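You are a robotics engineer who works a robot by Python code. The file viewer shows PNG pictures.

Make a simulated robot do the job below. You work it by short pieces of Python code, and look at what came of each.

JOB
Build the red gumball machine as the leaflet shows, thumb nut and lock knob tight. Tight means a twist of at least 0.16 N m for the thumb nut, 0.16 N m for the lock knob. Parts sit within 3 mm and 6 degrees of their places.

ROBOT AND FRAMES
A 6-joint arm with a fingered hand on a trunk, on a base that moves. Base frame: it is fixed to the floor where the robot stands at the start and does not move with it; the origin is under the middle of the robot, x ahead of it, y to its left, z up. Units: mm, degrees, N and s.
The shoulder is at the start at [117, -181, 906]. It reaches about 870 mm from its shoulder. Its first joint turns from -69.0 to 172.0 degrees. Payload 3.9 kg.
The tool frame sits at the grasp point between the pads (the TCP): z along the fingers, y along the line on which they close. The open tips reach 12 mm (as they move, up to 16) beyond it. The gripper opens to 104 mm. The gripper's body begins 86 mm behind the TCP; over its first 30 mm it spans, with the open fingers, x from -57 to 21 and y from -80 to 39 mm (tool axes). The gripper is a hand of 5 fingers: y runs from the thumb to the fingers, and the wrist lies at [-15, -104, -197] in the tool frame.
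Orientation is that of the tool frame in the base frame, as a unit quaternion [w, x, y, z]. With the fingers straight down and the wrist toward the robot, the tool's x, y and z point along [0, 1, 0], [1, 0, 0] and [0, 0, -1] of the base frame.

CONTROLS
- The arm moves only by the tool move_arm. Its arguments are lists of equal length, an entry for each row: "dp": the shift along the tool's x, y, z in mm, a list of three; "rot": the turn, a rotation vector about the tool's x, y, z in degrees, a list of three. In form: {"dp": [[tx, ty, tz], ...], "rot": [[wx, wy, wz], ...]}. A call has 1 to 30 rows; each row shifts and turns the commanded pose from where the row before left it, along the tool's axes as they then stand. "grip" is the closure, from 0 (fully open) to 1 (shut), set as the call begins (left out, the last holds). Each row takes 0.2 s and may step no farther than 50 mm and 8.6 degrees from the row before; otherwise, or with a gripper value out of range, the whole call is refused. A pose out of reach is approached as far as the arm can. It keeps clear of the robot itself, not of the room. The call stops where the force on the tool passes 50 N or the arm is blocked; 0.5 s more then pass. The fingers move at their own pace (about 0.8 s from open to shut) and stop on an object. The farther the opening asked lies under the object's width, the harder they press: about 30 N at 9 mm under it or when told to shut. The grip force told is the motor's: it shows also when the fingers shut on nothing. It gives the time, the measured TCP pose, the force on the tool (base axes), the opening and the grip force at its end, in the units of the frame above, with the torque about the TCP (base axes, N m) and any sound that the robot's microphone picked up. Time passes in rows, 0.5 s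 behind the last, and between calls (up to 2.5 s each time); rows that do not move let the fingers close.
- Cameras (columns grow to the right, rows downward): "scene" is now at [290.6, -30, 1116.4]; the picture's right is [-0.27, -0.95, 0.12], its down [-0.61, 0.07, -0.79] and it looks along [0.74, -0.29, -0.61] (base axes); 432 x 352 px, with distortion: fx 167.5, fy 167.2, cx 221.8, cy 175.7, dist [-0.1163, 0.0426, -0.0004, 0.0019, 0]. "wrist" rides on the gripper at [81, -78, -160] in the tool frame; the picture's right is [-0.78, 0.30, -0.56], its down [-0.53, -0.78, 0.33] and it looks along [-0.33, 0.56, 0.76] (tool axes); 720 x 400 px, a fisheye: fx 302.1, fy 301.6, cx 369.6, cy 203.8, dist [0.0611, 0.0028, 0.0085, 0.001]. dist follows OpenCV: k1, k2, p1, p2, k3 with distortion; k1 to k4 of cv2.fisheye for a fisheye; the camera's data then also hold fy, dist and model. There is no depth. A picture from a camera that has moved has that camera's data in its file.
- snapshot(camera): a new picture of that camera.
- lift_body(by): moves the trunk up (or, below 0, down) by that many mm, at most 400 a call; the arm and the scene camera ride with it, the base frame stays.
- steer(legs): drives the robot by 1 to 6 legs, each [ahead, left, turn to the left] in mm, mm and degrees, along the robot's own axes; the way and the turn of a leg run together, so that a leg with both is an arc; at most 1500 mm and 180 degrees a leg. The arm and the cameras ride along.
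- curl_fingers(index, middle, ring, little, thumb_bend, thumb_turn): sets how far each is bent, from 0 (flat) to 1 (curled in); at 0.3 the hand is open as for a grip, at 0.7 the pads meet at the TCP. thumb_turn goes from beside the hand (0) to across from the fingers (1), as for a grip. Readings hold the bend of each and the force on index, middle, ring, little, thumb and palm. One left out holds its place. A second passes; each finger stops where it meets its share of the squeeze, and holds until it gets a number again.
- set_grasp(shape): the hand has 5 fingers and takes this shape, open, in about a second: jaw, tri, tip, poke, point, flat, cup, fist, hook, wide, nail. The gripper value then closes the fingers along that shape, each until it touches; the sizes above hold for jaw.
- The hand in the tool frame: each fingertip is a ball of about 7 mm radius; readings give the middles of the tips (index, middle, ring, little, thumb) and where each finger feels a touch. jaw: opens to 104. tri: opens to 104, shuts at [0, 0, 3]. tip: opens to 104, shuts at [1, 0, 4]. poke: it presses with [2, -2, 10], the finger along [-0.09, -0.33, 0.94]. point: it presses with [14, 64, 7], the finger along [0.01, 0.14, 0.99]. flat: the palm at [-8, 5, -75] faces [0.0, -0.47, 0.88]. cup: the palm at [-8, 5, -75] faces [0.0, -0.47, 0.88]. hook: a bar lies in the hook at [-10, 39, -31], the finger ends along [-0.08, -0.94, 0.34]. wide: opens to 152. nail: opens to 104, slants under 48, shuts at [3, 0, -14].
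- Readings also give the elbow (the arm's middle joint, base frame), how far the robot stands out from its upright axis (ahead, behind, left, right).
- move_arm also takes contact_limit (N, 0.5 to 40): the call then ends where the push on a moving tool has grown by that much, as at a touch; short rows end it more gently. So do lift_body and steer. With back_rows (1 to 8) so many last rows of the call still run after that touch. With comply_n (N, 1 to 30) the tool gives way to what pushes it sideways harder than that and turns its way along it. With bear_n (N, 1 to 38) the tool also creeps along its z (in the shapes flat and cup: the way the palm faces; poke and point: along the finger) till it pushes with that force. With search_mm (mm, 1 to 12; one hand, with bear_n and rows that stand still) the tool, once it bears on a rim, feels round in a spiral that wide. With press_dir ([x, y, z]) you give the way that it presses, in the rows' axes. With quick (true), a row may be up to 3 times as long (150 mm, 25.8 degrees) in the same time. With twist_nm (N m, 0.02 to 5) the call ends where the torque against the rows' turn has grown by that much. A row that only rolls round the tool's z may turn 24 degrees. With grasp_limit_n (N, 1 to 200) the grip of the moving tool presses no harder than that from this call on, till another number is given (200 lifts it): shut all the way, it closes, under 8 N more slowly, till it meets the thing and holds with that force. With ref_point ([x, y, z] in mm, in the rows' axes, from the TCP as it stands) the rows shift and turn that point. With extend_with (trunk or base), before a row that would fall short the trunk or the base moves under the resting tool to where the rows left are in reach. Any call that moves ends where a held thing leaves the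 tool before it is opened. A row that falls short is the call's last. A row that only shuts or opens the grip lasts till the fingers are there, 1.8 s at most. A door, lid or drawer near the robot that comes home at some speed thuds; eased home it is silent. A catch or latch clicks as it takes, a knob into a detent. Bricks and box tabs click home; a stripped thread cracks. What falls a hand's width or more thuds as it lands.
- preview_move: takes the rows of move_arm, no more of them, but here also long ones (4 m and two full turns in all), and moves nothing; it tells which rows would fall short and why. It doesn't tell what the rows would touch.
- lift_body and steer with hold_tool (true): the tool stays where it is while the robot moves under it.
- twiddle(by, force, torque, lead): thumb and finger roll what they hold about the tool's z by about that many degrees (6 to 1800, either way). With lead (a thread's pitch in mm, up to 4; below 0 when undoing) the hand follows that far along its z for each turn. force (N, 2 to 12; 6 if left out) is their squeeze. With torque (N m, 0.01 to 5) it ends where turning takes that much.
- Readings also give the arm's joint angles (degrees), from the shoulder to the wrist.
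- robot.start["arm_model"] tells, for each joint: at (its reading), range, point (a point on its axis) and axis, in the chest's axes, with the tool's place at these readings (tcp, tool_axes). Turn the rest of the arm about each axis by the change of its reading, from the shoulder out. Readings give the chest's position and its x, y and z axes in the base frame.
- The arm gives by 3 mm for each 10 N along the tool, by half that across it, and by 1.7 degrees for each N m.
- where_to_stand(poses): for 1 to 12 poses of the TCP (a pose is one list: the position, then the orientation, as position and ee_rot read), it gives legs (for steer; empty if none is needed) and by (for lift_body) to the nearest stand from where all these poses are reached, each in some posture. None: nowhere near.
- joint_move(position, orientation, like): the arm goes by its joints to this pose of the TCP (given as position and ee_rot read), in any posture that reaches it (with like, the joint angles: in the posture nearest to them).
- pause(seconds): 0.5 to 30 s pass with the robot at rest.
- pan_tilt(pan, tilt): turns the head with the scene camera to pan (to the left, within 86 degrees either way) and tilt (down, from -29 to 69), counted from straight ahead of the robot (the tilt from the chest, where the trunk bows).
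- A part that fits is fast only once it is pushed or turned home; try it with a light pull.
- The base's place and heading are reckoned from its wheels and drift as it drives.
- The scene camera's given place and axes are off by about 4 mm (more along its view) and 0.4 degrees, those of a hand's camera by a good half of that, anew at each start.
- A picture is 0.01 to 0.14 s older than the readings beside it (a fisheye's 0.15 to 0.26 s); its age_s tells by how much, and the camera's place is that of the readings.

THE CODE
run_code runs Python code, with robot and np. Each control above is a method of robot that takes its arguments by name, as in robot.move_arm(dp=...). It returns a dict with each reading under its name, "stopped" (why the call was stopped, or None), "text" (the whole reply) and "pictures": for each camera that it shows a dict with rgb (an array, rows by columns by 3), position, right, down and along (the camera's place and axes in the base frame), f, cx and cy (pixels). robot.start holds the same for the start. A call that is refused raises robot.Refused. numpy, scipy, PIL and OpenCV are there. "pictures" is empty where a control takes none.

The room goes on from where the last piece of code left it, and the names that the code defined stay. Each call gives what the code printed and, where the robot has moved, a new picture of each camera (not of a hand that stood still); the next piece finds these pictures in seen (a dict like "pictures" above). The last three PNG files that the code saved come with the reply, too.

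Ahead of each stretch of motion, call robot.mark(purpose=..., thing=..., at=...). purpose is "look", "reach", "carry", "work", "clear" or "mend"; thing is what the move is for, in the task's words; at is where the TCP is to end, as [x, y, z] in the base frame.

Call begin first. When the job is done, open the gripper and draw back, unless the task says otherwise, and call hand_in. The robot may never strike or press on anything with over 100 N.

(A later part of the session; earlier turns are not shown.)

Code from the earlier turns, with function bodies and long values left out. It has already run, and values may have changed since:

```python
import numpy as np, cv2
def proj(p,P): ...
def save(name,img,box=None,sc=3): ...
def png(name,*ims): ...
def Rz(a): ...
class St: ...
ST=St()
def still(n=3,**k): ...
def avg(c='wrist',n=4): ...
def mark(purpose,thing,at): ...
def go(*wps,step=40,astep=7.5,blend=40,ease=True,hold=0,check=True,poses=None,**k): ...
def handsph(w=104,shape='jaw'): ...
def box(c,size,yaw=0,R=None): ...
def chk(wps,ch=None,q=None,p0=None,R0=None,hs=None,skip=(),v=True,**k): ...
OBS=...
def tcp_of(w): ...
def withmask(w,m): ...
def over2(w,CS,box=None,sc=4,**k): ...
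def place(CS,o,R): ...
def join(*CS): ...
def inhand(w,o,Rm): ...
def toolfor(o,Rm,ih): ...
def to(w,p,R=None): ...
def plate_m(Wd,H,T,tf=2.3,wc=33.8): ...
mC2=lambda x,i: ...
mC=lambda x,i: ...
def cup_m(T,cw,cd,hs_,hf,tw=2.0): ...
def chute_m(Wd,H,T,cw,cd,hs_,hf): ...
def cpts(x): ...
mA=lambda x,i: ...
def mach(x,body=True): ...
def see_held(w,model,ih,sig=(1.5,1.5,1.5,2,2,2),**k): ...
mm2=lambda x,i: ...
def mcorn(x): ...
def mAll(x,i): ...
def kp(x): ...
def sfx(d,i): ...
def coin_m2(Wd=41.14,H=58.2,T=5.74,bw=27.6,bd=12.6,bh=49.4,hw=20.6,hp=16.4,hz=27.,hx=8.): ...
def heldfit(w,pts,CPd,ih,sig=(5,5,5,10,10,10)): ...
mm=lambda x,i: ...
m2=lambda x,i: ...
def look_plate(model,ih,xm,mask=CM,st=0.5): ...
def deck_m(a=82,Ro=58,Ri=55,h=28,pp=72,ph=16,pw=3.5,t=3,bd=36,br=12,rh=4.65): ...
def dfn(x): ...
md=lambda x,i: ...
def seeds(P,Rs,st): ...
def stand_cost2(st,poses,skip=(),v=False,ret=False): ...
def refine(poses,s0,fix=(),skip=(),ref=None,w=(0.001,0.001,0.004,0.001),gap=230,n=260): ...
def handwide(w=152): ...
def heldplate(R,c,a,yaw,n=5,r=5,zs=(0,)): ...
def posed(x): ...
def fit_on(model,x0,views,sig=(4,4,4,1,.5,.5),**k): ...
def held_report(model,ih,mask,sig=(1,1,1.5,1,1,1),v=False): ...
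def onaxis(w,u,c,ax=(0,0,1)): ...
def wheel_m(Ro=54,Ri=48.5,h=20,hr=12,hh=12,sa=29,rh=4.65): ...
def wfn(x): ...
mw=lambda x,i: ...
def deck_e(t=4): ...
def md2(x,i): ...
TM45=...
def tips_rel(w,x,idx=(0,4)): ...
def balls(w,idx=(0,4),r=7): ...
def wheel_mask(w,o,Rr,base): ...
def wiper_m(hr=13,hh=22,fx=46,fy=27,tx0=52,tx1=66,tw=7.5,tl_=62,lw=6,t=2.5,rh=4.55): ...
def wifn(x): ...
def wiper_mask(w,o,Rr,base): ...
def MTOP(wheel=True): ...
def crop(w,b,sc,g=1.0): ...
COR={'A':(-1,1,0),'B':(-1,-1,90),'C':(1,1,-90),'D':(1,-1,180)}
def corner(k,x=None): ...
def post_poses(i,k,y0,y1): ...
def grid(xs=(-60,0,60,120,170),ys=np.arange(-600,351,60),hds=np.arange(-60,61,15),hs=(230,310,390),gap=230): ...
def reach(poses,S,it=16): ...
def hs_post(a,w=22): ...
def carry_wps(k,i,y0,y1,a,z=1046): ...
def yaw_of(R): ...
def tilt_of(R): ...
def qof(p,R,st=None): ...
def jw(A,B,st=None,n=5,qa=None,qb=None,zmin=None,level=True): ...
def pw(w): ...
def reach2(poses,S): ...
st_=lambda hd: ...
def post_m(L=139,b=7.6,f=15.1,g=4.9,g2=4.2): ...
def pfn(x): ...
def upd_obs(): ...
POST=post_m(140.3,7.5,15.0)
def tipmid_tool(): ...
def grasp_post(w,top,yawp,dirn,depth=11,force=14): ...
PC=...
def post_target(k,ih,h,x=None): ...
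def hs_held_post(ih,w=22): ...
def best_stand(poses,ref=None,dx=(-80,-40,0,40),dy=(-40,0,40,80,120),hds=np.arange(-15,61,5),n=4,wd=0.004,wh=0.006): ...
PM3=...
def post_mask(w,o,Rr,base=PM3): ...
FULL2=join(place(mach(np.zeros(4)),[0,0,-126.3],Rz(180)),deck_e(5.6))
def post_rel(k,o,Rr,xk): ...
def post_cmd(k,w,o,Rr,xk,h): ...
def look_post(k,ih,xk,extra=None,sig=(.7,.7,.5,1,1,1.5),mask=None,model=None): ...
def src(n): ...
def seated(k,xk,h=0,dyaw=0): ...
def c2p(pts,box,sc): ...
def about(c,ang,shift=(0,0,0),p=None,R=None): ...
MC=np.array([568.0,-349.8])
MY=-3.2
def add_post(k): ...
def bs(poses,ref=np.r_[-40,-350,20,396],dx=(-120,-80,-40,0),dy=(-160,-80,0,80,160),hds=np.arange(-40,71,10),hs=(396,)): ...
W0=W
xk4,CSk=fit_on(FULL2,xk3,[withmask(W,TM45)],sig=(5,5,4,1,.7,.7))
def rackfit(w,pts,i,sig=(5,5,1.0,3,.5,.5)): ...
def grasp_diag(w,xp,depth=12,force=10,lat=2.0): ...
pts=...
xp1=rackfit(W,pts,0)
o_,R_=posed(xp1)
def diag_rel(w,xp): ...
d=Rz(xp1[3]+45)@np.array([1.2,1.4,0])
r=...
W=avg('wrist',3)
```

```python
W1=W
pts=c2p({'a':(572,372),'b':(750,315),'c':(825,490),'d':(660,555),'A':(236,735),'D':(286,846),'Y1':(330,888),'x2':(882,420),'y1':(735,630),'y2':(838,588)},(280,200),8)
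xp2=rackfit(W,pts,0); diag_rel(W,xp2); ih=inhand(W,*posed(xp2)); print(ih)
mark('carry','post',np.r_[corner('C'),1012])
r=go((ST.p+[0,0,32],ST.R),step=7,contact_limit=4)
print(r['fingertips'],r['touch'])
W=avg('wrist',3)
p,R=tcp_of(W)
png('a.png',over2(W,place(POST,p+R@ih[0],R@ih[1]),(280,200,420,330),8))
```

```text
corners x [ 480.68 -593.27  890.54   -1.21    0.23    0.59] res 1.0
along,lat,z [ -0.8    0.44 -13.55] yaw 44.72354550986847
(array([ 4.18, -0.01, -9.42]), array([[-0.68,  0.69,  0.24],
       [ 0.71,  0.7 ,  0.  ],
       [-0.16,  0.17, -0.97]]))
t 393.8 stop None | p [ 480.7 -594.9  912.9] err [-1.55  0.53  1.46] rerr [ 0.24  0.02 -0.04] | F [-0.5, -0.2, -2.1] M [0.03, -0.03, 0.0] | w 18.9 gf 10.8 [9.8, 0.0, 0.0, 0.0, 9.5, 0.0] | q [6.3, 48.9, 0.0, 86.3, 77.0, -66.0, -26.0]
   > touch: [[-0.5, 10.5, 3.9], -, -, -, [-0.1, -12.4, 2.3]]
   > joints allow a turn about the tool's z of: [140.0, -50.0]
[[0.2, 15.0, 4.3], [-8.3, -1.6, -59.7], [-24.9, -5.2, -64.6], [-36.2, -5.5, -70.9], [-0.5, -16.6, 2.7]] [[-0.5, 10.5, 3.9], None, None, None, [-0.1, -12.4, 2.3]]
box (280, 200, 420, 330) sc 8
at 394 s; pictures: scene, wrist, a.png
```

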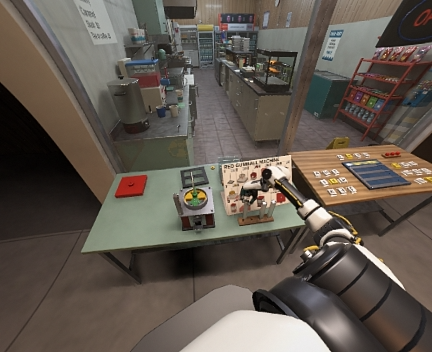

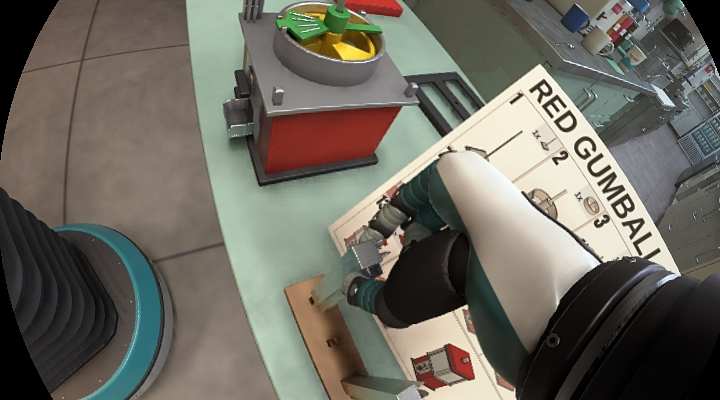

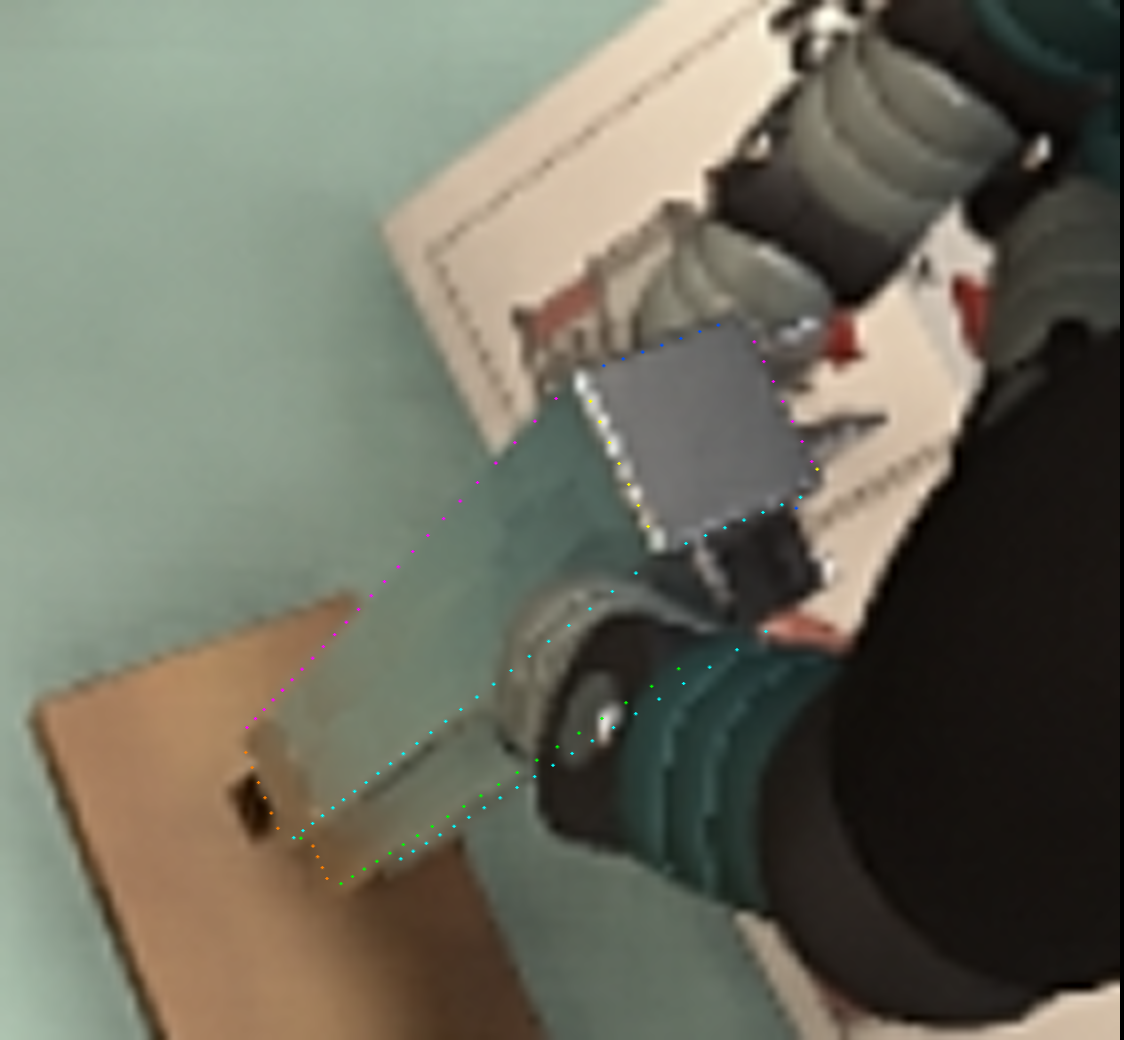

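```python
ihC=ih; hs=hs_held_post(ihC,20)
OBS['posts']=box([475,-716,816],[30,80,148],-2.9)
def post_target(k,ih,h,x=None):
    c=corner(k); return toolfor(np.r_[c,879.5+140.3+h],Rz(MY+COR[k][2]),ih)
def pp_(x,y,h,yaw,ih): return toolfor(np.array([x,y,879.5+140.3+h]),Rz(yaw),ih)
T=post_target('C',ihC,30); print(T[0],yaw_of(T[1]),tilt_of(T[1]))
wps=[pp_(505,-560,-30,-8,ihC),pp_(570,-485,40,-25,ihC),pp_(645,-400,48,-55,ihC),pp_(660,-320,45,-82,ihC),T]
pw(wps); r2=chk(wps,hs=hs)
for i in range(len(wps)):
    print(i,qof(*wps[i]).round())
```

```text
[ 648.58 -277.81 1039.66] -48.47553342063066 13.737145534106942
[((506, -561, 979), 36), ((570, -486, 1049), 19), ((644, -401, 1057), -10), ((658, -321, 1054), -37), ((648, -277, 1039), -48)]
err 0.0 sv 50 margin 11 dq 13 q [ 60. -12.  33. -41. -75.  87.] {'pin11': (11, 44), 'ring': (19, 44), 'rod': (26, 33), 'deckp': (29, 44)}
0 [ 11.  49.  95.  70. -70.  -9.]
1 [ 29.  31.  93.  41. -84.  10.]
2 [ 44.   8.  73.  -1. -79.  32.]
3 [ 54.  -6.  50. -31. -75.  67.]
4 [ 59. -11.  34. -41. -75.  87.]
at 394 s; pictures: none, as the robot has not moved
```

```python
r=go(*wps,step=35,astep=6)
W=avg('wrist',4)
p,R=tcp_of(W); o_,R_=p+R@ihC[0],R@ihC[1]
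PM4=np.maximum(PM3,TM45)
xk,CSk=fit_on(FULL2,xk4,[withmask(W,post_mask(W,o_,R_,PM4))],sig=(4,4,3,1,.7,.7))
png('a.png',over2(W,join(place(POST,o_,R_),CSk),(250,220,420,400),7))
post_rel('C',o_,R_,xk)
```

```text
t 398.7 stop None | p [ 647.9 -277.8 1041.4] err [-0.68  0.01  1.74] rerr [ 0.05 -0.04  0.21] | F [0.1, -0.6, -1.2] M [0.05, -0.04, -0.01] | w 18.9 gf 10.6 [9.9, 0.0, 0.0, 0.0, 9.4, 0.1] | q [59.0, -11.6, 0.0, 34.5, -41.1, -75.4, 86.7]
   > touch: [[0.5, 11.0, 3.8], -, -, -, [-0.3, -12.1, 2.9]]
   > joints allow a turn about the tool's z of: [10.0, -130.0]
x [ 565.83 -351.47  881.07  176.96   -0.03   -0.56] 
 sd [0.27 0.22 0.63 0.15 0.16 0.23] n [122] mad [0.17]
box (250, 220, 420, 400) sc 7
bottom rel pin [ 3.2   0.27 29.49] angles [ 0.14  0.46 -0.05]
at 399 s; pictures: scene, wrist, a.png
```

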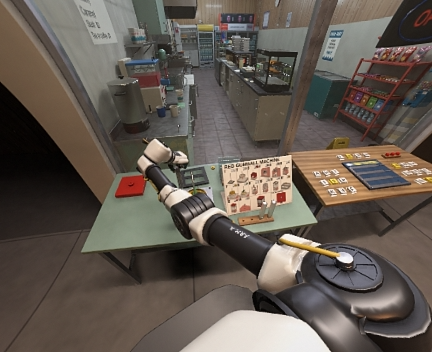

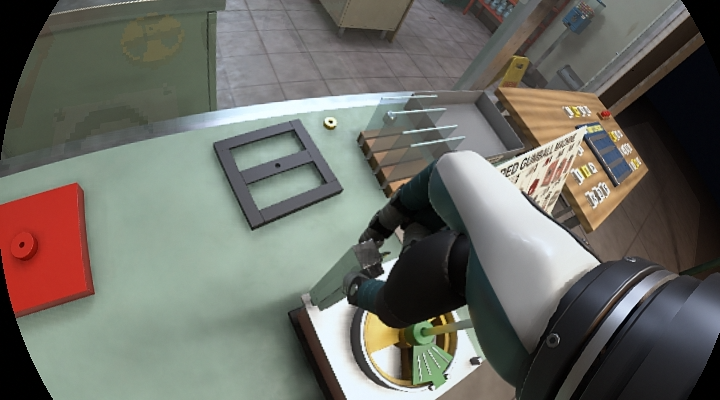

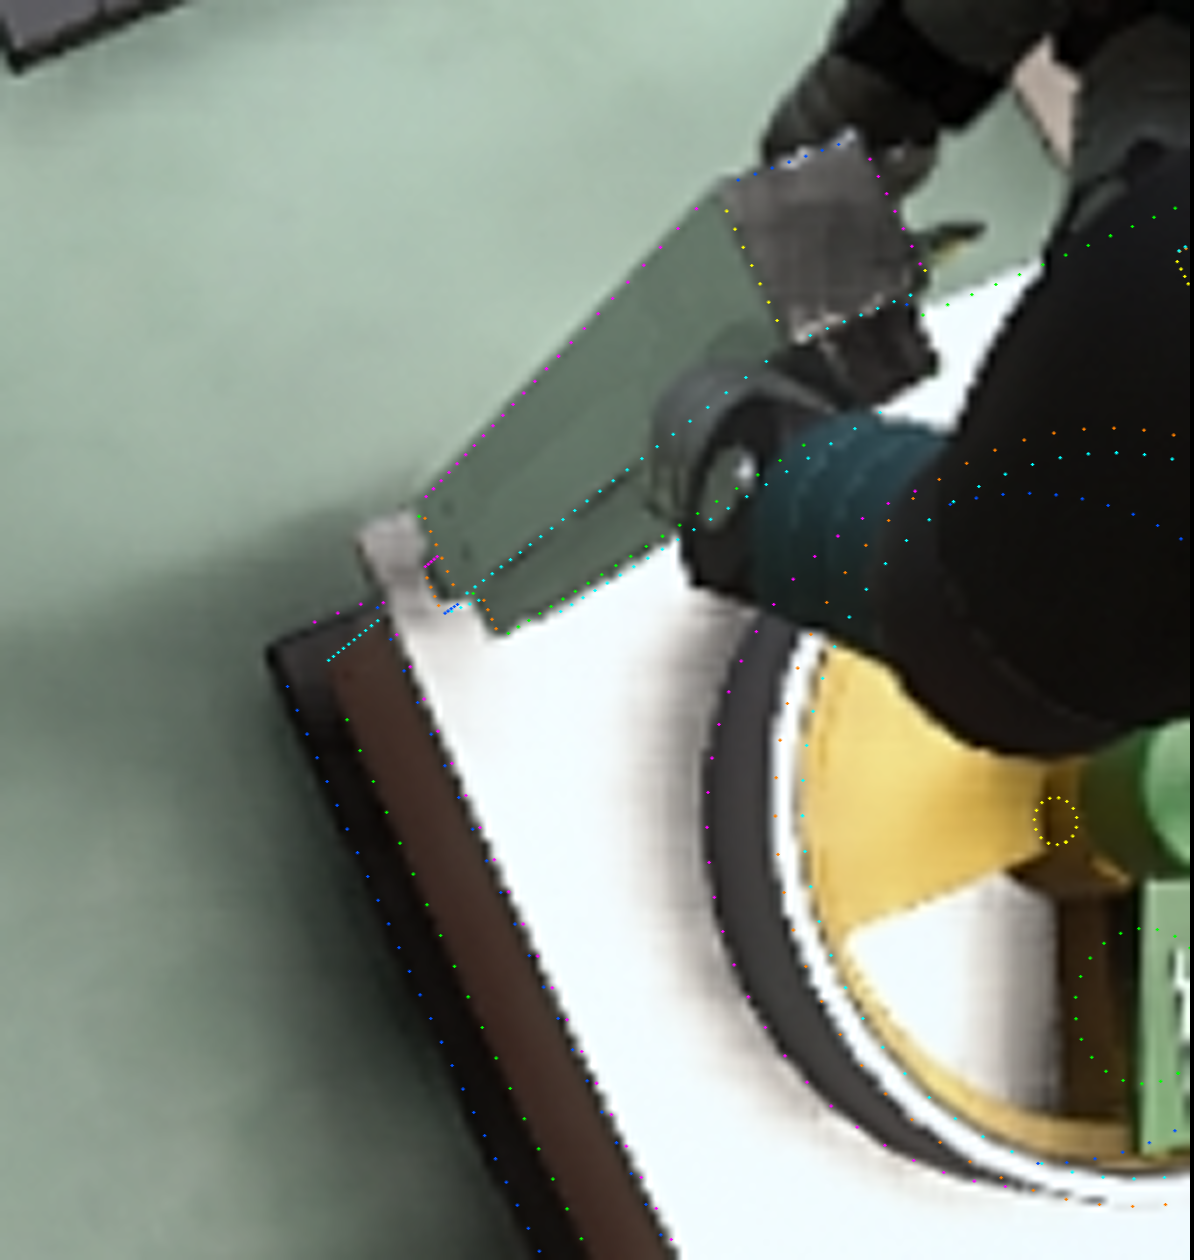

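```python
WC1=W
def look2(k,ih,xk,box=(250,220,420,400),sc=7,mask=None,refit=False):
    W=avg('wrist',4); p,R=tcp_of(W); o_,R_=p+R@ih[0],R@ih[1]
    mask=PM4 if mask is None else mask
    if refit: o_,R_,_=see_held(withmask(W,mask),POST,ih,sig=(.4,.4,.3,.5,.5,1),rad=4,v=False)
    xk,CSk=fit_on(FULL2,xk,[withmask(W,post_mask(W,o_,R_,mask))],sig=(3,3,2,.7,.5,.5),v=False); print(xk)
    png('a.png',over2(W,join(place(POST,o_,R_),CSk),box,sc))
    e,a=post_rel(k,o_,R_,xk); return W,o_,R_,xk,e
def shift_for(e,xk,h):
    Rd=posed(xk)[1]@Rz(180); return Rd@(np.array([0,0,h])-e)
e,a=post_rel('C',o_,R_,xk)
r=go((ST.p+shift_for(e,xk,22),ST.R),step=4)
W,o_,R_,xk,e=look2('C',ihC,xk)
```

```text
bottom rel pin [ 3.2   0.27 29.49] angles [ 0.14  0.46 -0.05]
t 400.0 stop None | p [ 644.4 -276.  1034.2] err [-1.05  1.91  2.06] rerr [ 0.09 -0.16  0.24] | F [-0.6, 0.0, -1.6] M [-0.01, 0.03, 0.0] | w 18.9 gf 10.3 [10.0, 0.0, 0.0, 0.0, 9.5, 0.0] | q [57.9, -11.8, 0.0, 35.2, -41.5, -75.1, 87.0]
   > touch: [[-0.1, 10.9, 3.8], -, -, -, [0.5, -11.9, 3.2]]
   > joints allow a turn about the tool's z of: [10.0, -130.0]
[ 566.82 -351.02  879.39  177.13   -0.09   -0.61]
box (250, 220, 420, 400) sc 7
bottom rel pin [ 0.08  1.19 22.42] angles [ 0.14  0.46 -0.17]
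at 400 s; pictures: scene, wrist, a.png
```

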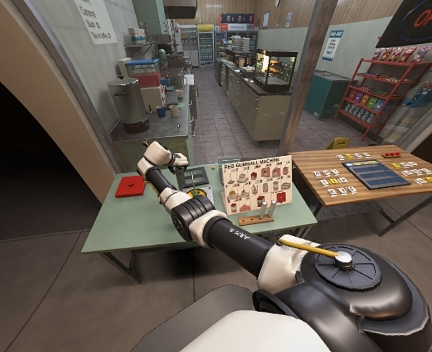

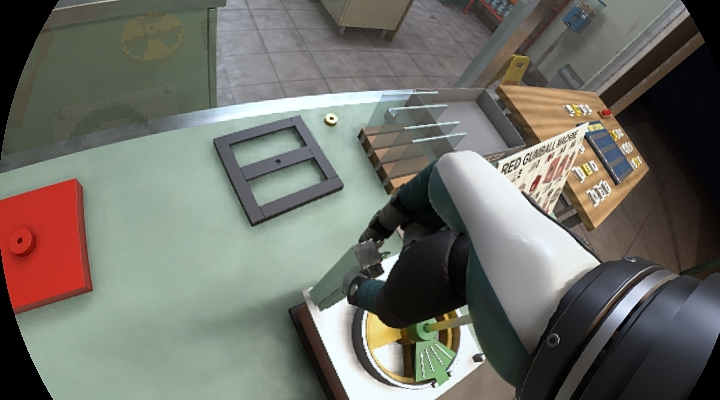

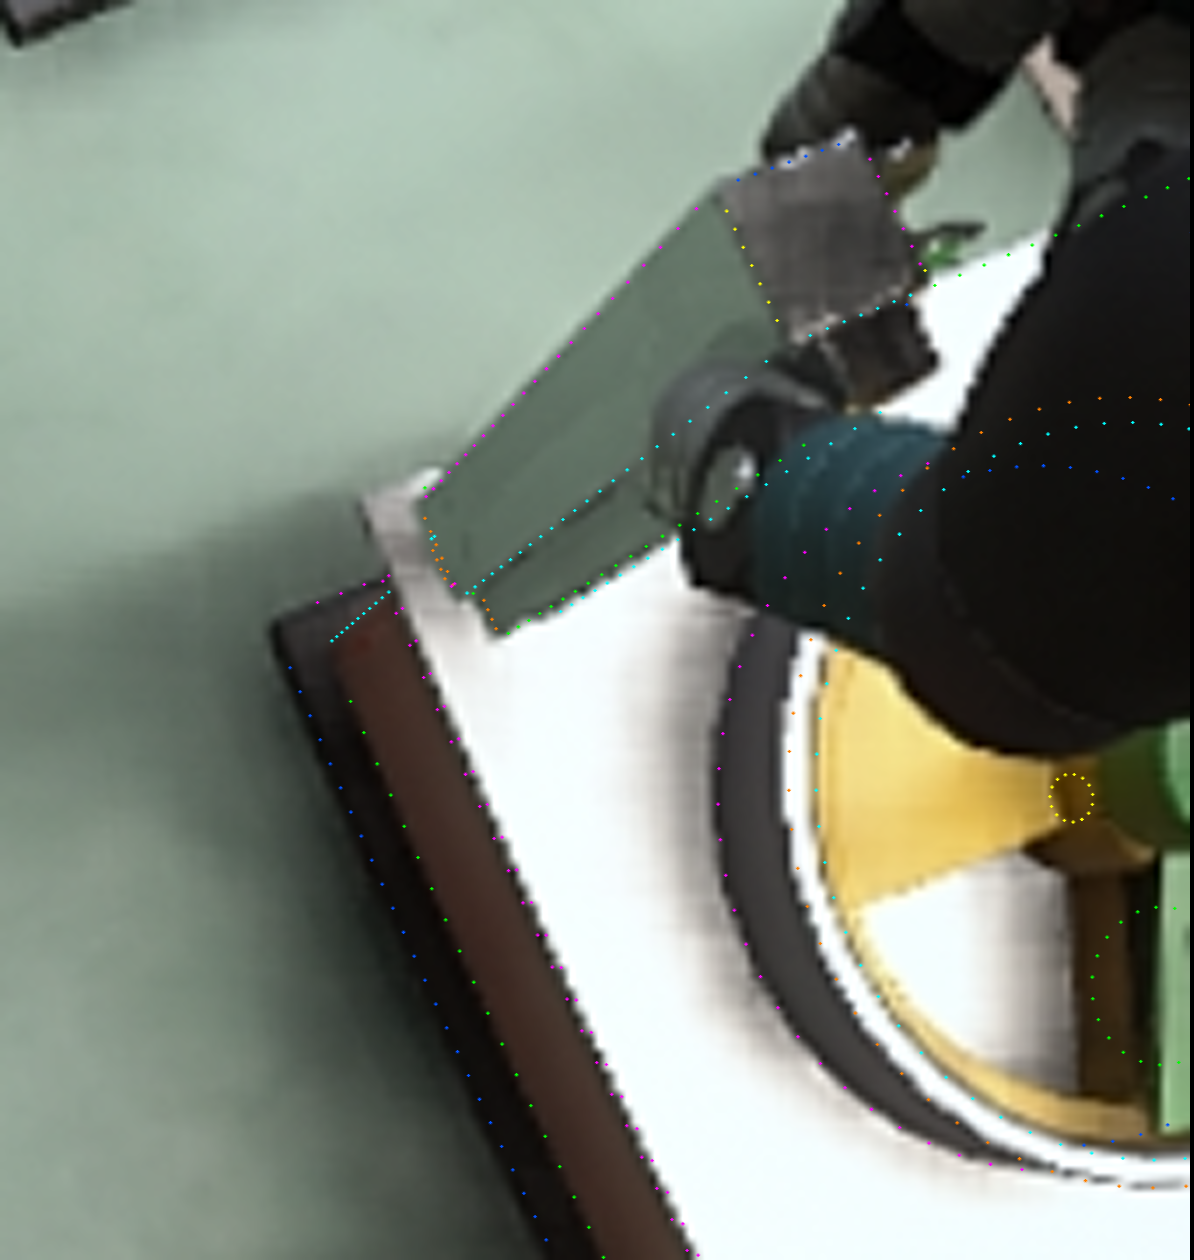

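```python
d=shift_for(e,xk,e[2])*[1,.8,0]
p0=ST.p.copy()
r=go((p0+d+[0,0,-1.5],ST.R),(p0+d+[0,0,-25],ST.R),step=3,blend=.5,contact_limit=2)
print(ST.p-p0)
W,o_,R_,xk,e=look2('C',ihC,xk)
```

```text
t 401.4 stop stopped in row 5: the force on the tool changed by as much as was asked; the commanded pose now lies on the row's line, as far along as the tool got | p [ 645.5 -279.  1027.6] err [ 0.19 -0.14 20.46] rerr [ 0.05 -0.04  0.21] | F [-0.4, 0.5, 0.1] M [-0.01, -0.02, 0.02] | w 19.1 gf 10.9 [10.4, 0.1, 0.0, 0.1, 10.1, 0.1] | q [57.6, -11.7, 0.0, 34.9, -41.5, -74.6, 87.3]
   > touch: [[0.4, 10.8, 4.1], -, -, -, [1.0, -12.6, 2.9]]
   > joints allow a turn about the tool's z of: [10.0, -130.0]
   > stopped in row 5: the force on the tool changed by as much as was asked; the commanded pose now lies on the row's line, as far along as the tool got
[ 0.05 -1.09 -4.54]
[ 565.17 -350.78  879.95  177.17   -0.04   -0.62]
box (250, 220, 420, 400) sc 7
bottom rel pin [-0.39 -0.6  16.8 ] angles [ 0.14  0.49 -0.28]
at 401 s; pictures: scene, wrist, a.png
```

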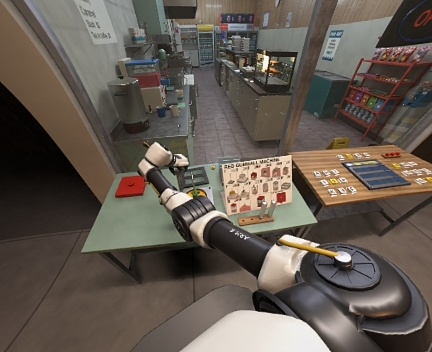

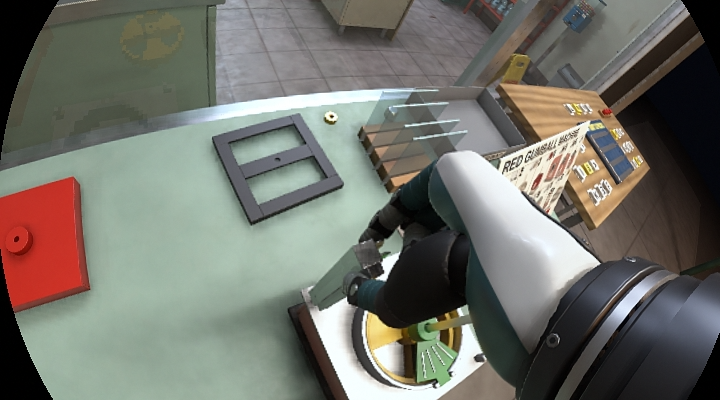

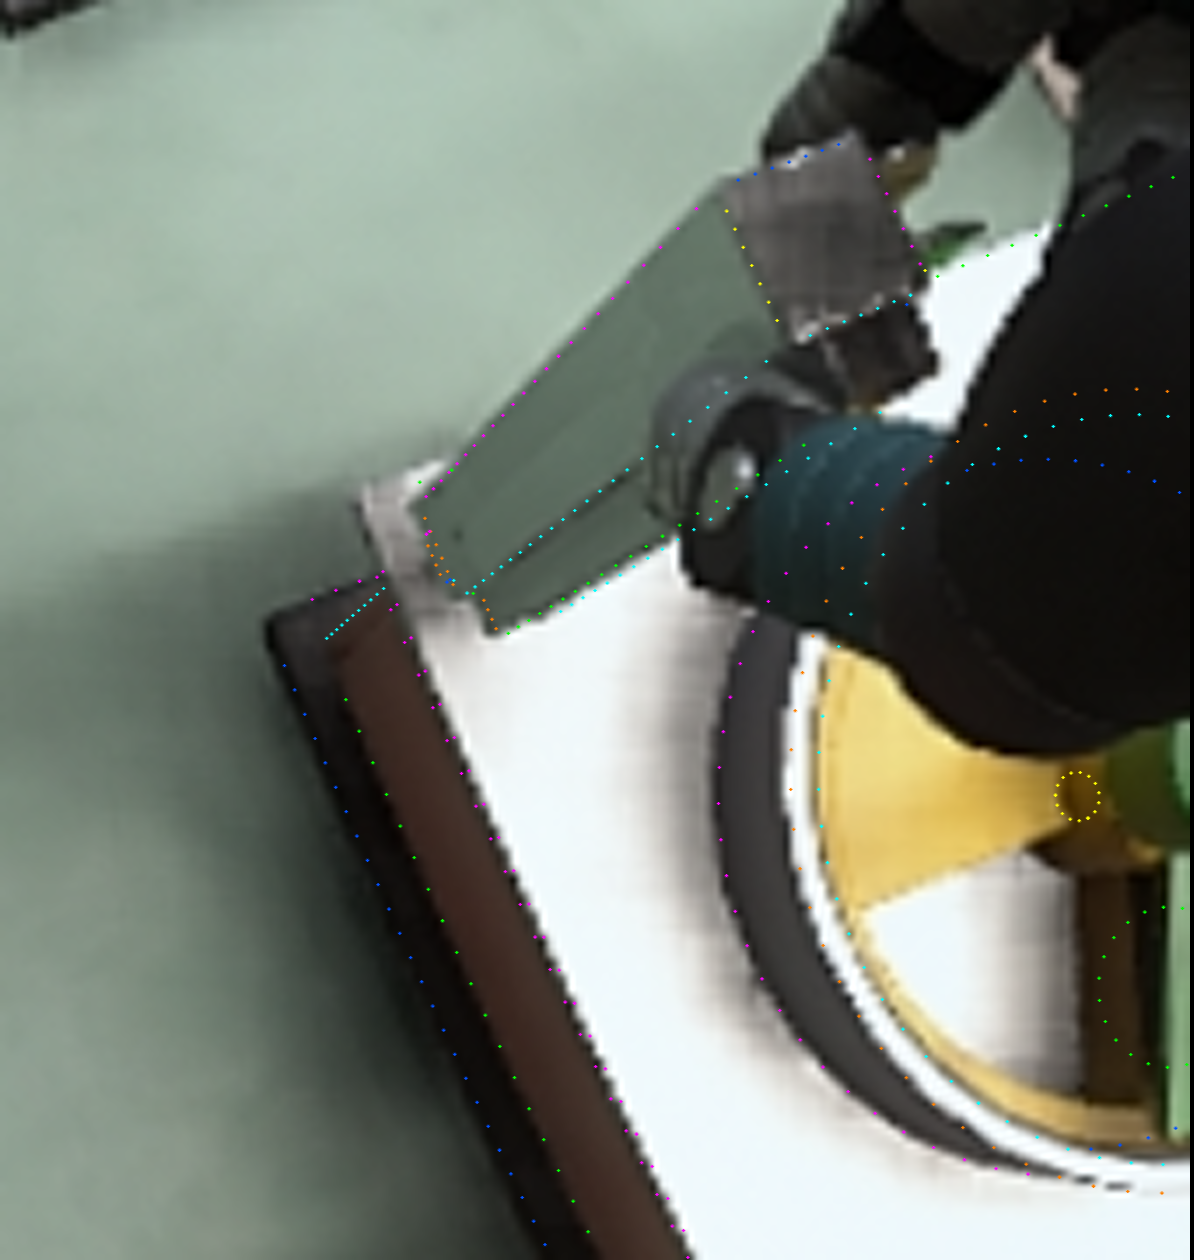

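```python
p0=ST.p.copy()
r=go((p0+[.2,.8,-1.5],ST.R),(p0+[.2,.8,-20],ST.R),step=2.5,blend=.5,contact_limit=3.5)
print(ST.p-p0)
W,o_,R_,xk,e=look2('C',ihC,xk)
```

```text
t 402.8 stop stopped in row 4: the force on the tool changed by as much as was asked; the commanded pose now lies on the row's line, as far along as the tool got | p [ 644.8 -278.  1028.1] err [-0.9  0.2 20.5] rerr [-0.  0. -0.] | F [-0.6, -0.4, -0.4] M [0.01, 0.0, 0.03] | w 19.2 gf 11.5 [10.5, 0.0, 0.1, 0.0, 10.1, 0.0] | q [57.9, -11.7, 0.0, 34.3, -41.5, -74.4, 87.5]
   > touch: [[0.7, 10.5, 4.4], -, -, -, [1.3, -12.4, 2.8]]
   > joints allow a turn about the tool's z of: [10.0, -130.0]
   > stopped in row 4: the force on the tool changed by as much as was asked; the commanded pose now lies on the row's line, as far along as the tool got
[-0.7  1.   0.5]
[ 565.19 -350.23  879.77  176.82   -0.07   -0.62]
box (250, 220, 420, 400) sc 7
bottom rel pin [ 0.08  0.49 17.56] angles [ 0.06  0.51 -0.01]
at 403 s; pictures: scene, wrist, a.png
```

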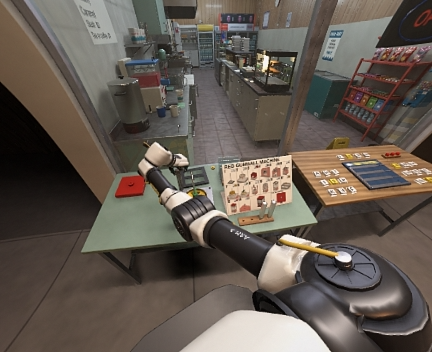

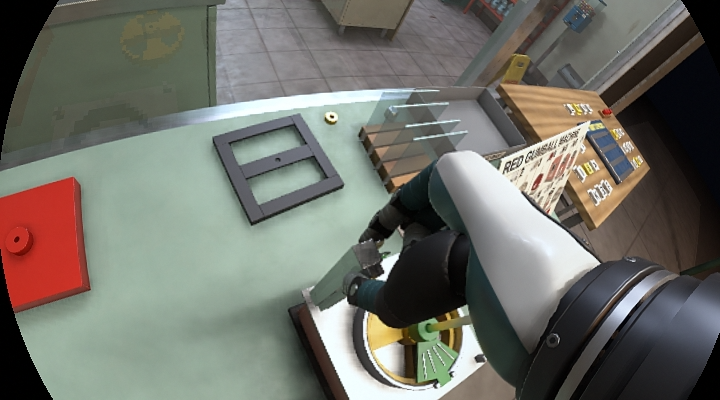

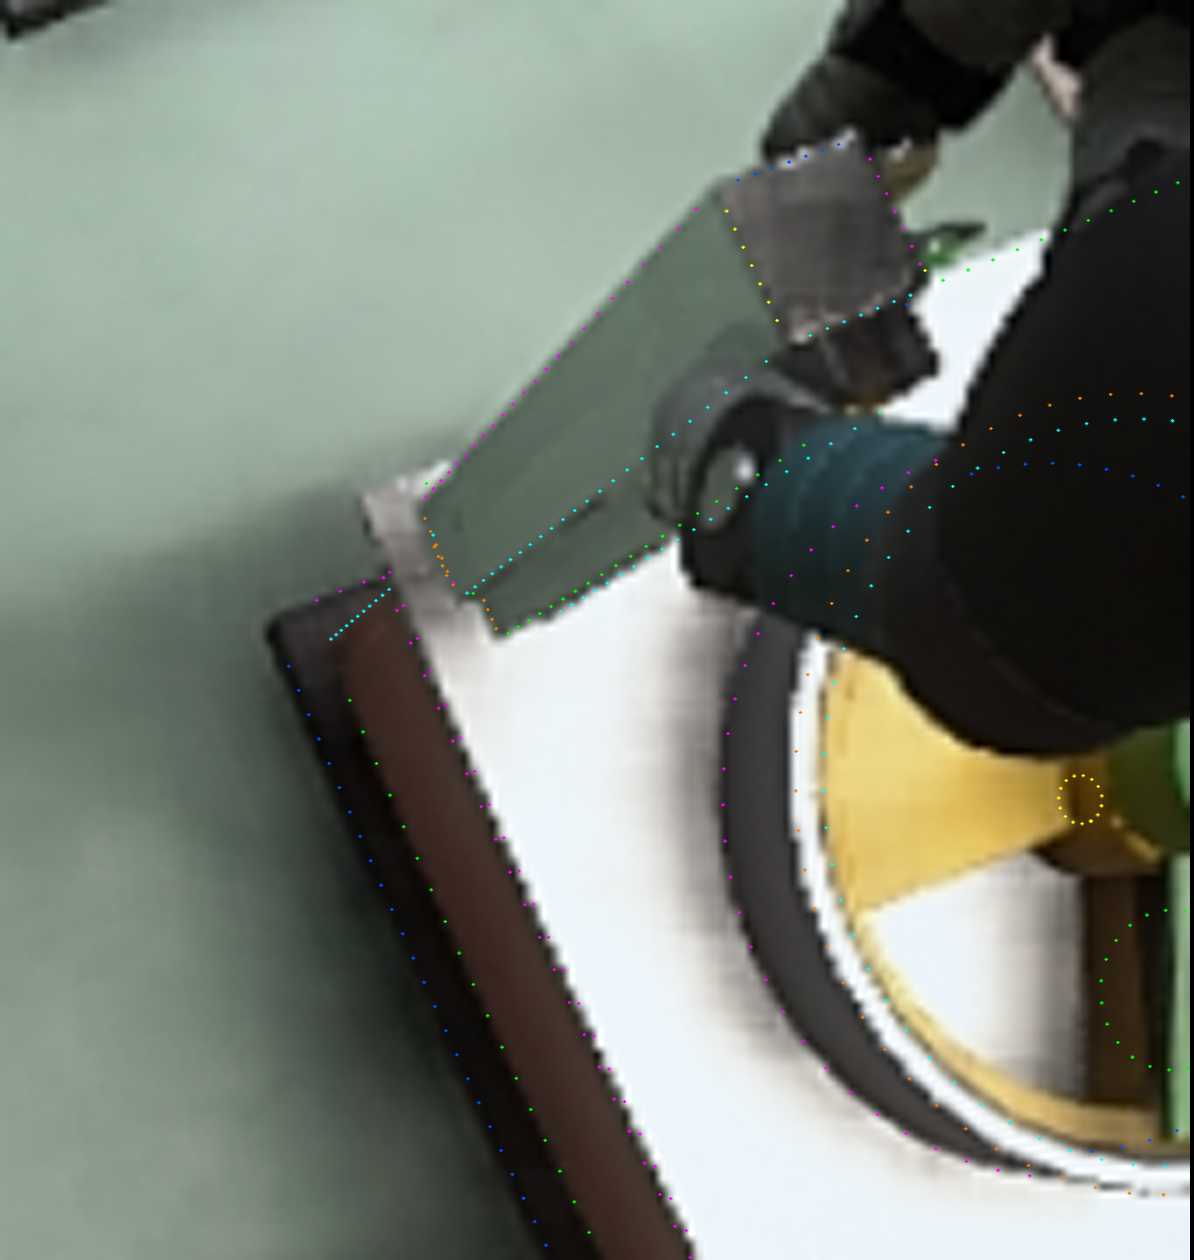

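```python
W=avg('wrist',10)
CSk=place(FULL2,*posed(xk))
im1=over2(W,join(place(POST,o_,R_),CSk),(292,278,332,322),24)
png('a.png',im1)
im2=over2(WC1,join(place(FULL2,*posed(np.array([565.83,-351.47,881.07,176.96,-0.03,-0.56])))),(292,278,332,322),24)
png('b.png',im2)
save('c.png',W0['rgb'],(265,98,295,132),28)
print(ST.r['text'])
```

```text
box (292, 278, 332, 322) sc 24
box (292, 278, 332, 322) sc 24
time_s: 402.8
position: [644.8, -278.0, 1028.1]
ee_rot: [-0.041, 0.928, 0.354, 0.113]
force: [-0.6, -0.4, -0.4]
moment: [0.01, 0.0, 0.03]
width: 19.2
finger_force: 11.5
shape: tip
bend: [0.64, 1.0, 1.0, 1.0, 0.63, 1.0]
finger forces: [10.5, 0.0, 0.1, 0.0, 10.1, 0.0]
fingertips: [[0.2, 15.0, 4.3], [-8.3, -1.6, -59.7], [-24.9, -5.2, -64.6], [-36.2, -5.5, -70.9], [-0.5, -16.6, 2.7]]
touch: [[0.7, 10.5, 4.4], -, -, -, [1.3, -12.4, 2.8]]
joint angles: [57.9, -11.7, 0.0, 34.3, -41.5, -74.4, 87.5]
elbow: [242.4, -351.3, 1196.7]
joints allow a turn about the tool's z of: [10.0, -130.0]
trunk travel left (down, up): [-444.0, 13.0]
robot x, y, heading: [-81.0, -351.1, 20.6]
stands out: [721.0, 323.0, 284.0, 292.0]
chest position: [-105.6, -362.4, 1342.7]
chest axes: [[0.9348, 0.3551, -0.0018], [-0.3551, 0.9348, 0.0007], [0.0019, 0.0, 1.0]]
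head pan, tilt: [-32.0, 42.1]
stopped in row 4: the force on the tool changed by as much as was asked; the commanded pose now lies on the row's line, as far along as the tool got
at 403 s; pictures: a.png, b.png, c.png
```

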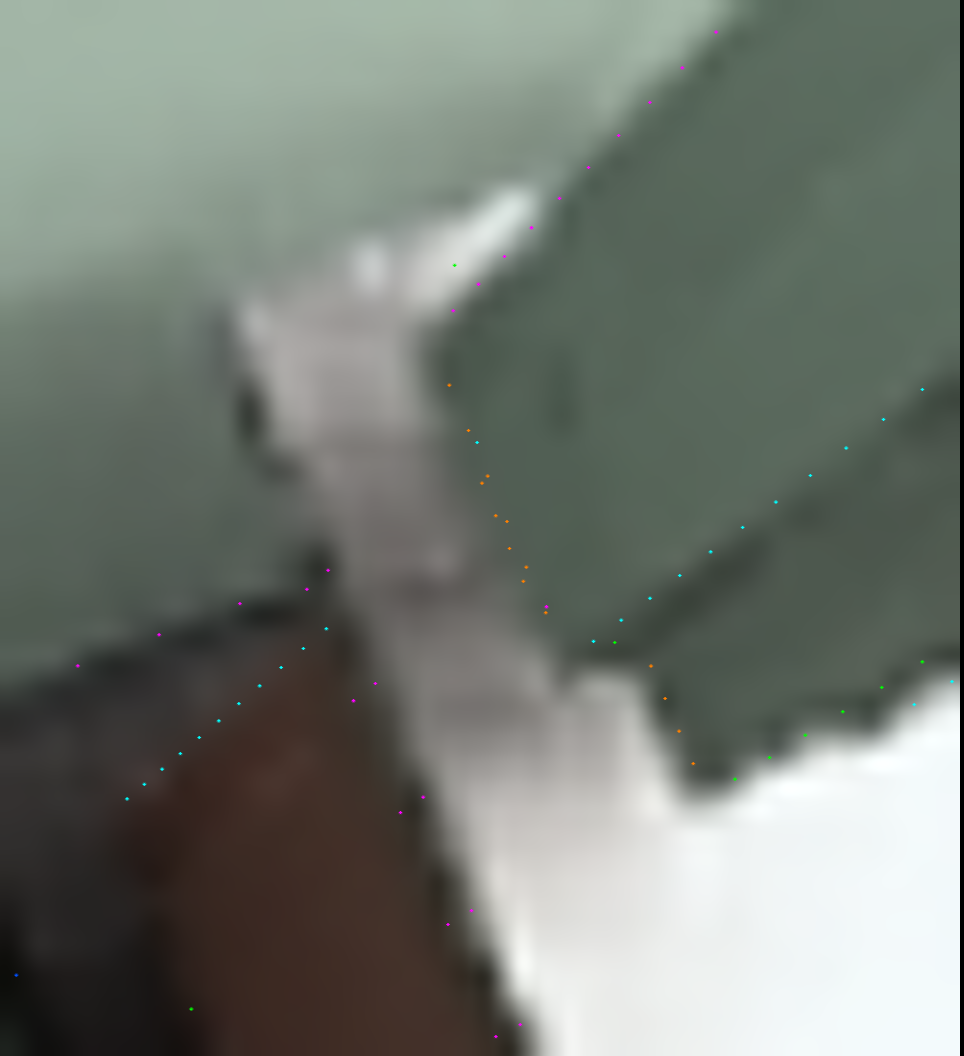

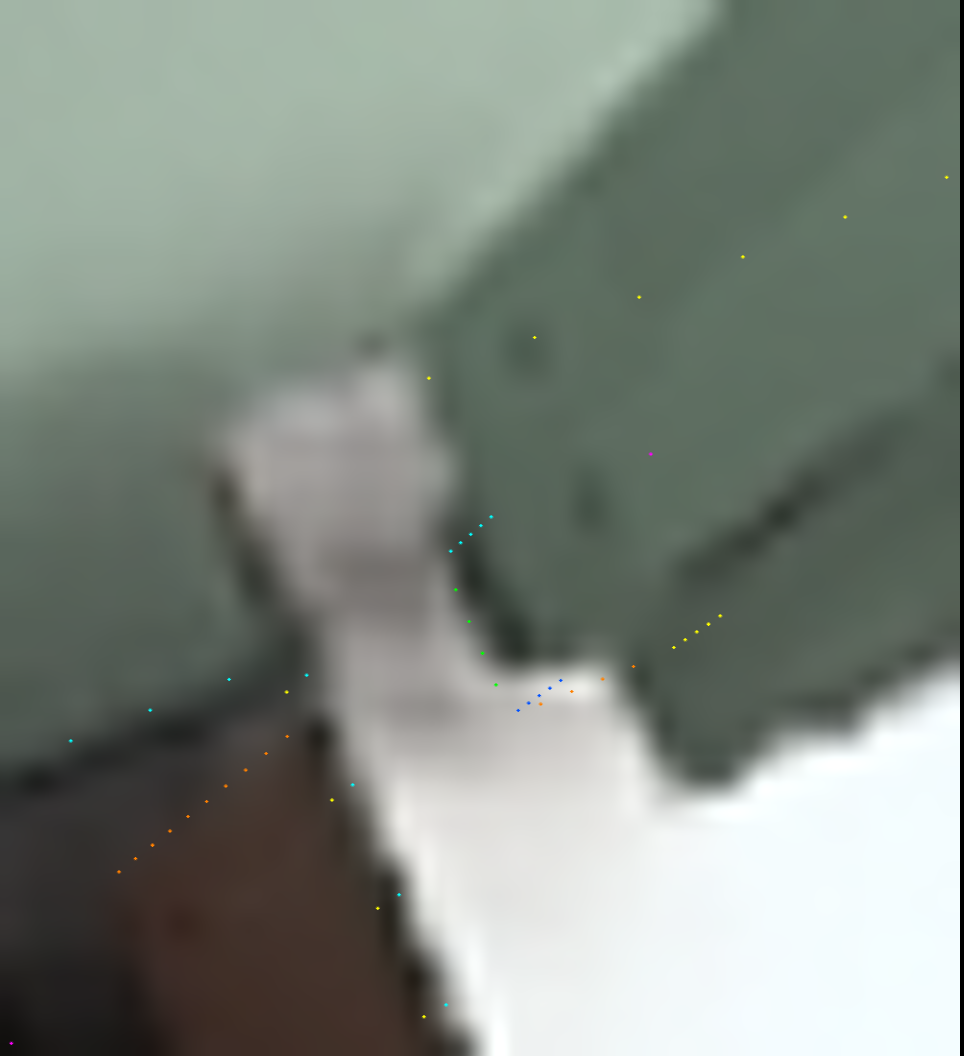

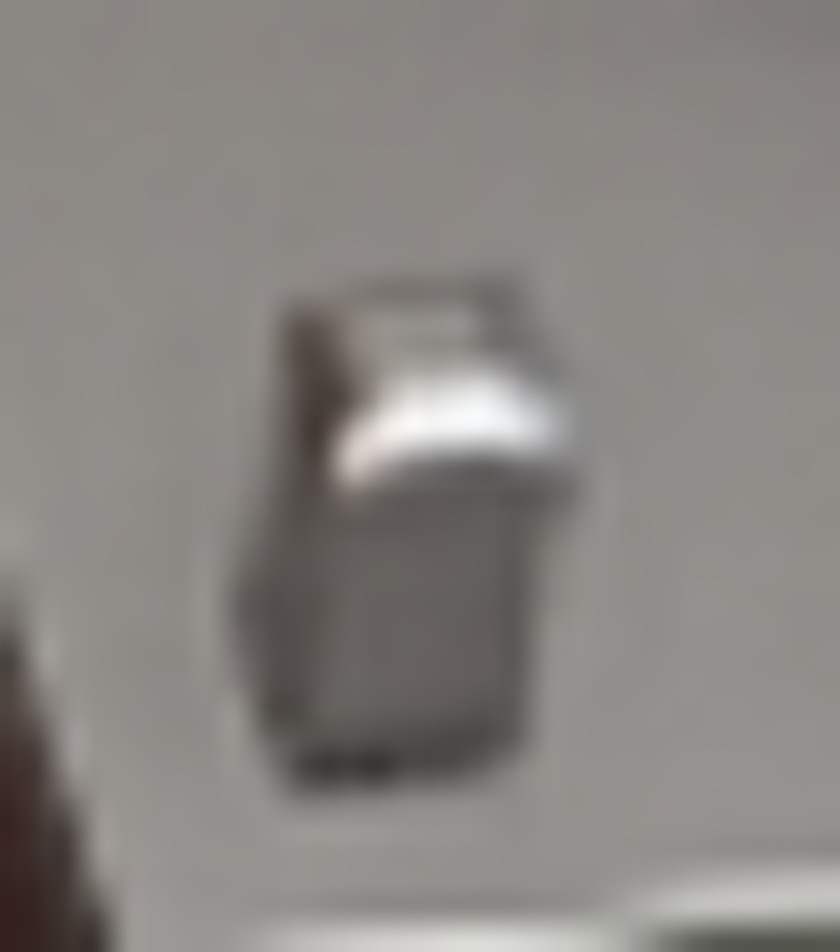

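```python
p0=ST.p.copy(); d=np.array([1.3,-1.0,0])
r=go((p0+d+[0,0,.5],ST.R),(p0+d+[0,0,-20.5],ST.R),step=2.5,blend=.3,contact_limit=4)
print(ST.p-p0)
W,o_,R_,xk,e=look2('C',ihC,xk,box=(280,260,360,340),sc=14)
```

```text
t 404.3 stop stopped in row 5: the force on the tool changed by as much as was asked; the commanded pose now lies on the row's line, as far along as the tool got | p [ 646.7 -279.3 1026.7] err [ 0.6 -0.3 19.1] rerr [ 0.01  0.   -0.11] | F [-0.1, -0.7, -0.8] M [0.0, -0.02, 0.06] | w 19.1 gf 10.8 [10.3, 0.1, 0.0, 0.0, 10.0, 0.1] | q [57.9, -11.5, 0.0, 34.1, -41.4, -74.2, 87.5]
   > touch: [[-0.2, 10.8, 3.6], -, -, -, [0.7, -11.3, 2.8]]
   > joints allow a turn about the tool's z of: [10.0, -130.0]
   > stopped in row 5: the force on the tool changed by as much as was asked; the commanded pose now lies on the row's line, as far along as the tool got
[ 1.9 -1.3 -1.4]
[ 565.69 -350.78  877.21  176.87   -0.07   -0.54]
box (280, 260, 360, 340) sc 14
bottom rel pin [ 0.39 -0.51 18.12] angles [0.13 0.45 0.1 ]
at 404 s; pictures: scene, wrist, a.png
```

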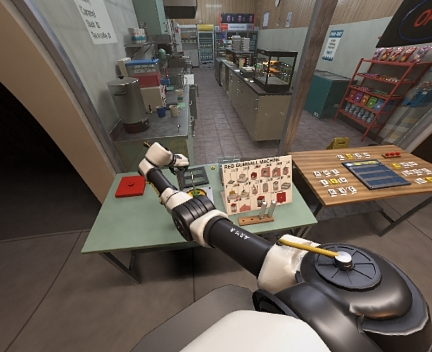

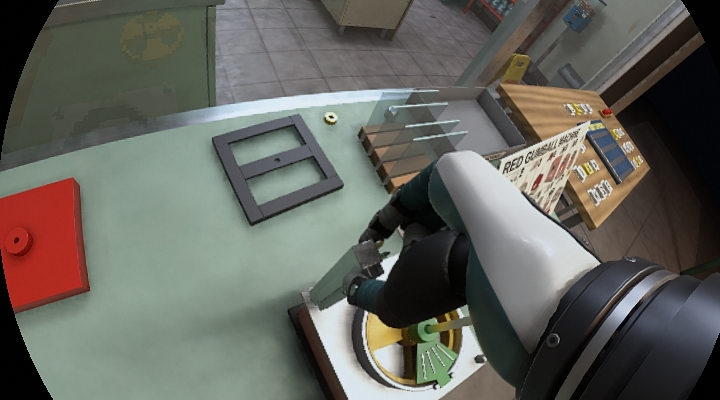

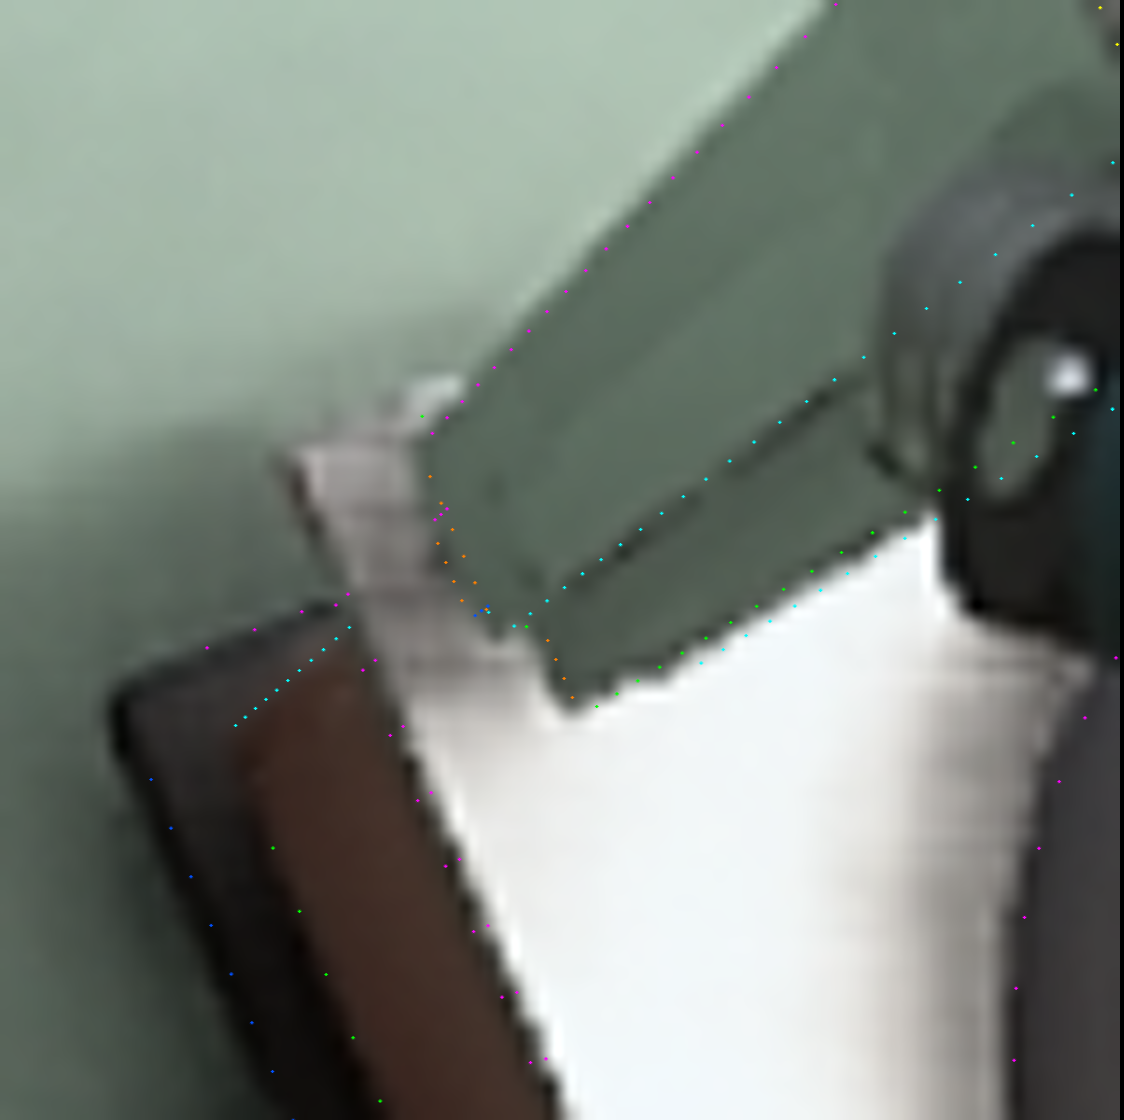

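```python
r_=chk([(ST.p+[0,0,-18],ST.R)],hs=handsph(20,'tip'))
print({k:v for k,v in r_['C'].items() if v[0]<80})
tip=np.r_[MC,1082]; print('rod tip in tool',(tip-ST.p)@ST.R)
S=avg('scene',6); save('a.png',S['rgb'],(130,125,240,235),10)
save('b.png',W['rgb'],(380,270,520,400),8,)
print(robot.pause(seconds=1)['text'])
```

```text
err 0.0 sv 47 margin 12 dq 3 q [ 58. -11.  31. -42. -72.  89.] {'rod': (26, 6), 'postA': (83, 33), 'ring': (94, 37), 'wiperhub': (95, 27)}
{'rod': (25.670899453015025, 6)}
rod tip in tool [-89.41   0.62 -78.91]
time_s: 405.3
position: [646.6, -279.0, 1027.0]
ee_rot: [-0.042, 0.928, 0.354, 0.112]
force: [0.2, 0.0, -1.1]
mean force: [0.01, -0.24, -1.6]
moment: [-0.02, 0.02, -0.02]
width: 19.1
finger_force: 11.2
shape: tip
bend: [0.64, 1.0, 1.0, 1.0, 0.63, 1.0]
finger forces: [10.5, 0.0, 0.0, 0.0, 10.0, 0.0]
fingertips: [[0.2, 15.0, 4.3], [-8.3, -1.6, -59.7], [-24.9, -5.2, -64.6], [-36.2, -5.5, -70.9], [-0.5, -16.6, 2.7]]
touch: [[0.1, 11.1, 3.9], -, -, -, [1.2, -11.6, 2.9]]
joint angles: [57.9, -11.5, 0.0, 34.1, -41.5, -74.2, 87.6]
elbow: [243.8, -353.1, 1194.5]
trunk travel left (down, up): [-444.0, 13.0]
robot x, y, heading: [-81.0, -351.1, 20.6]
stands out: [722.0, 323.0, 284.0, 292.0]
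chest position: [-105.4, -362.4, 1342.7]
chest axes: [[0.9348, 0.3551, -0.0019], [-0.3551, 0.9348, 0.0007], [0.0021, 0.0, 1.0]]
head pan, tilt: [-32.0, 42.1]
at 405 s; pictures: scene, wrist, a.png, b.png
```

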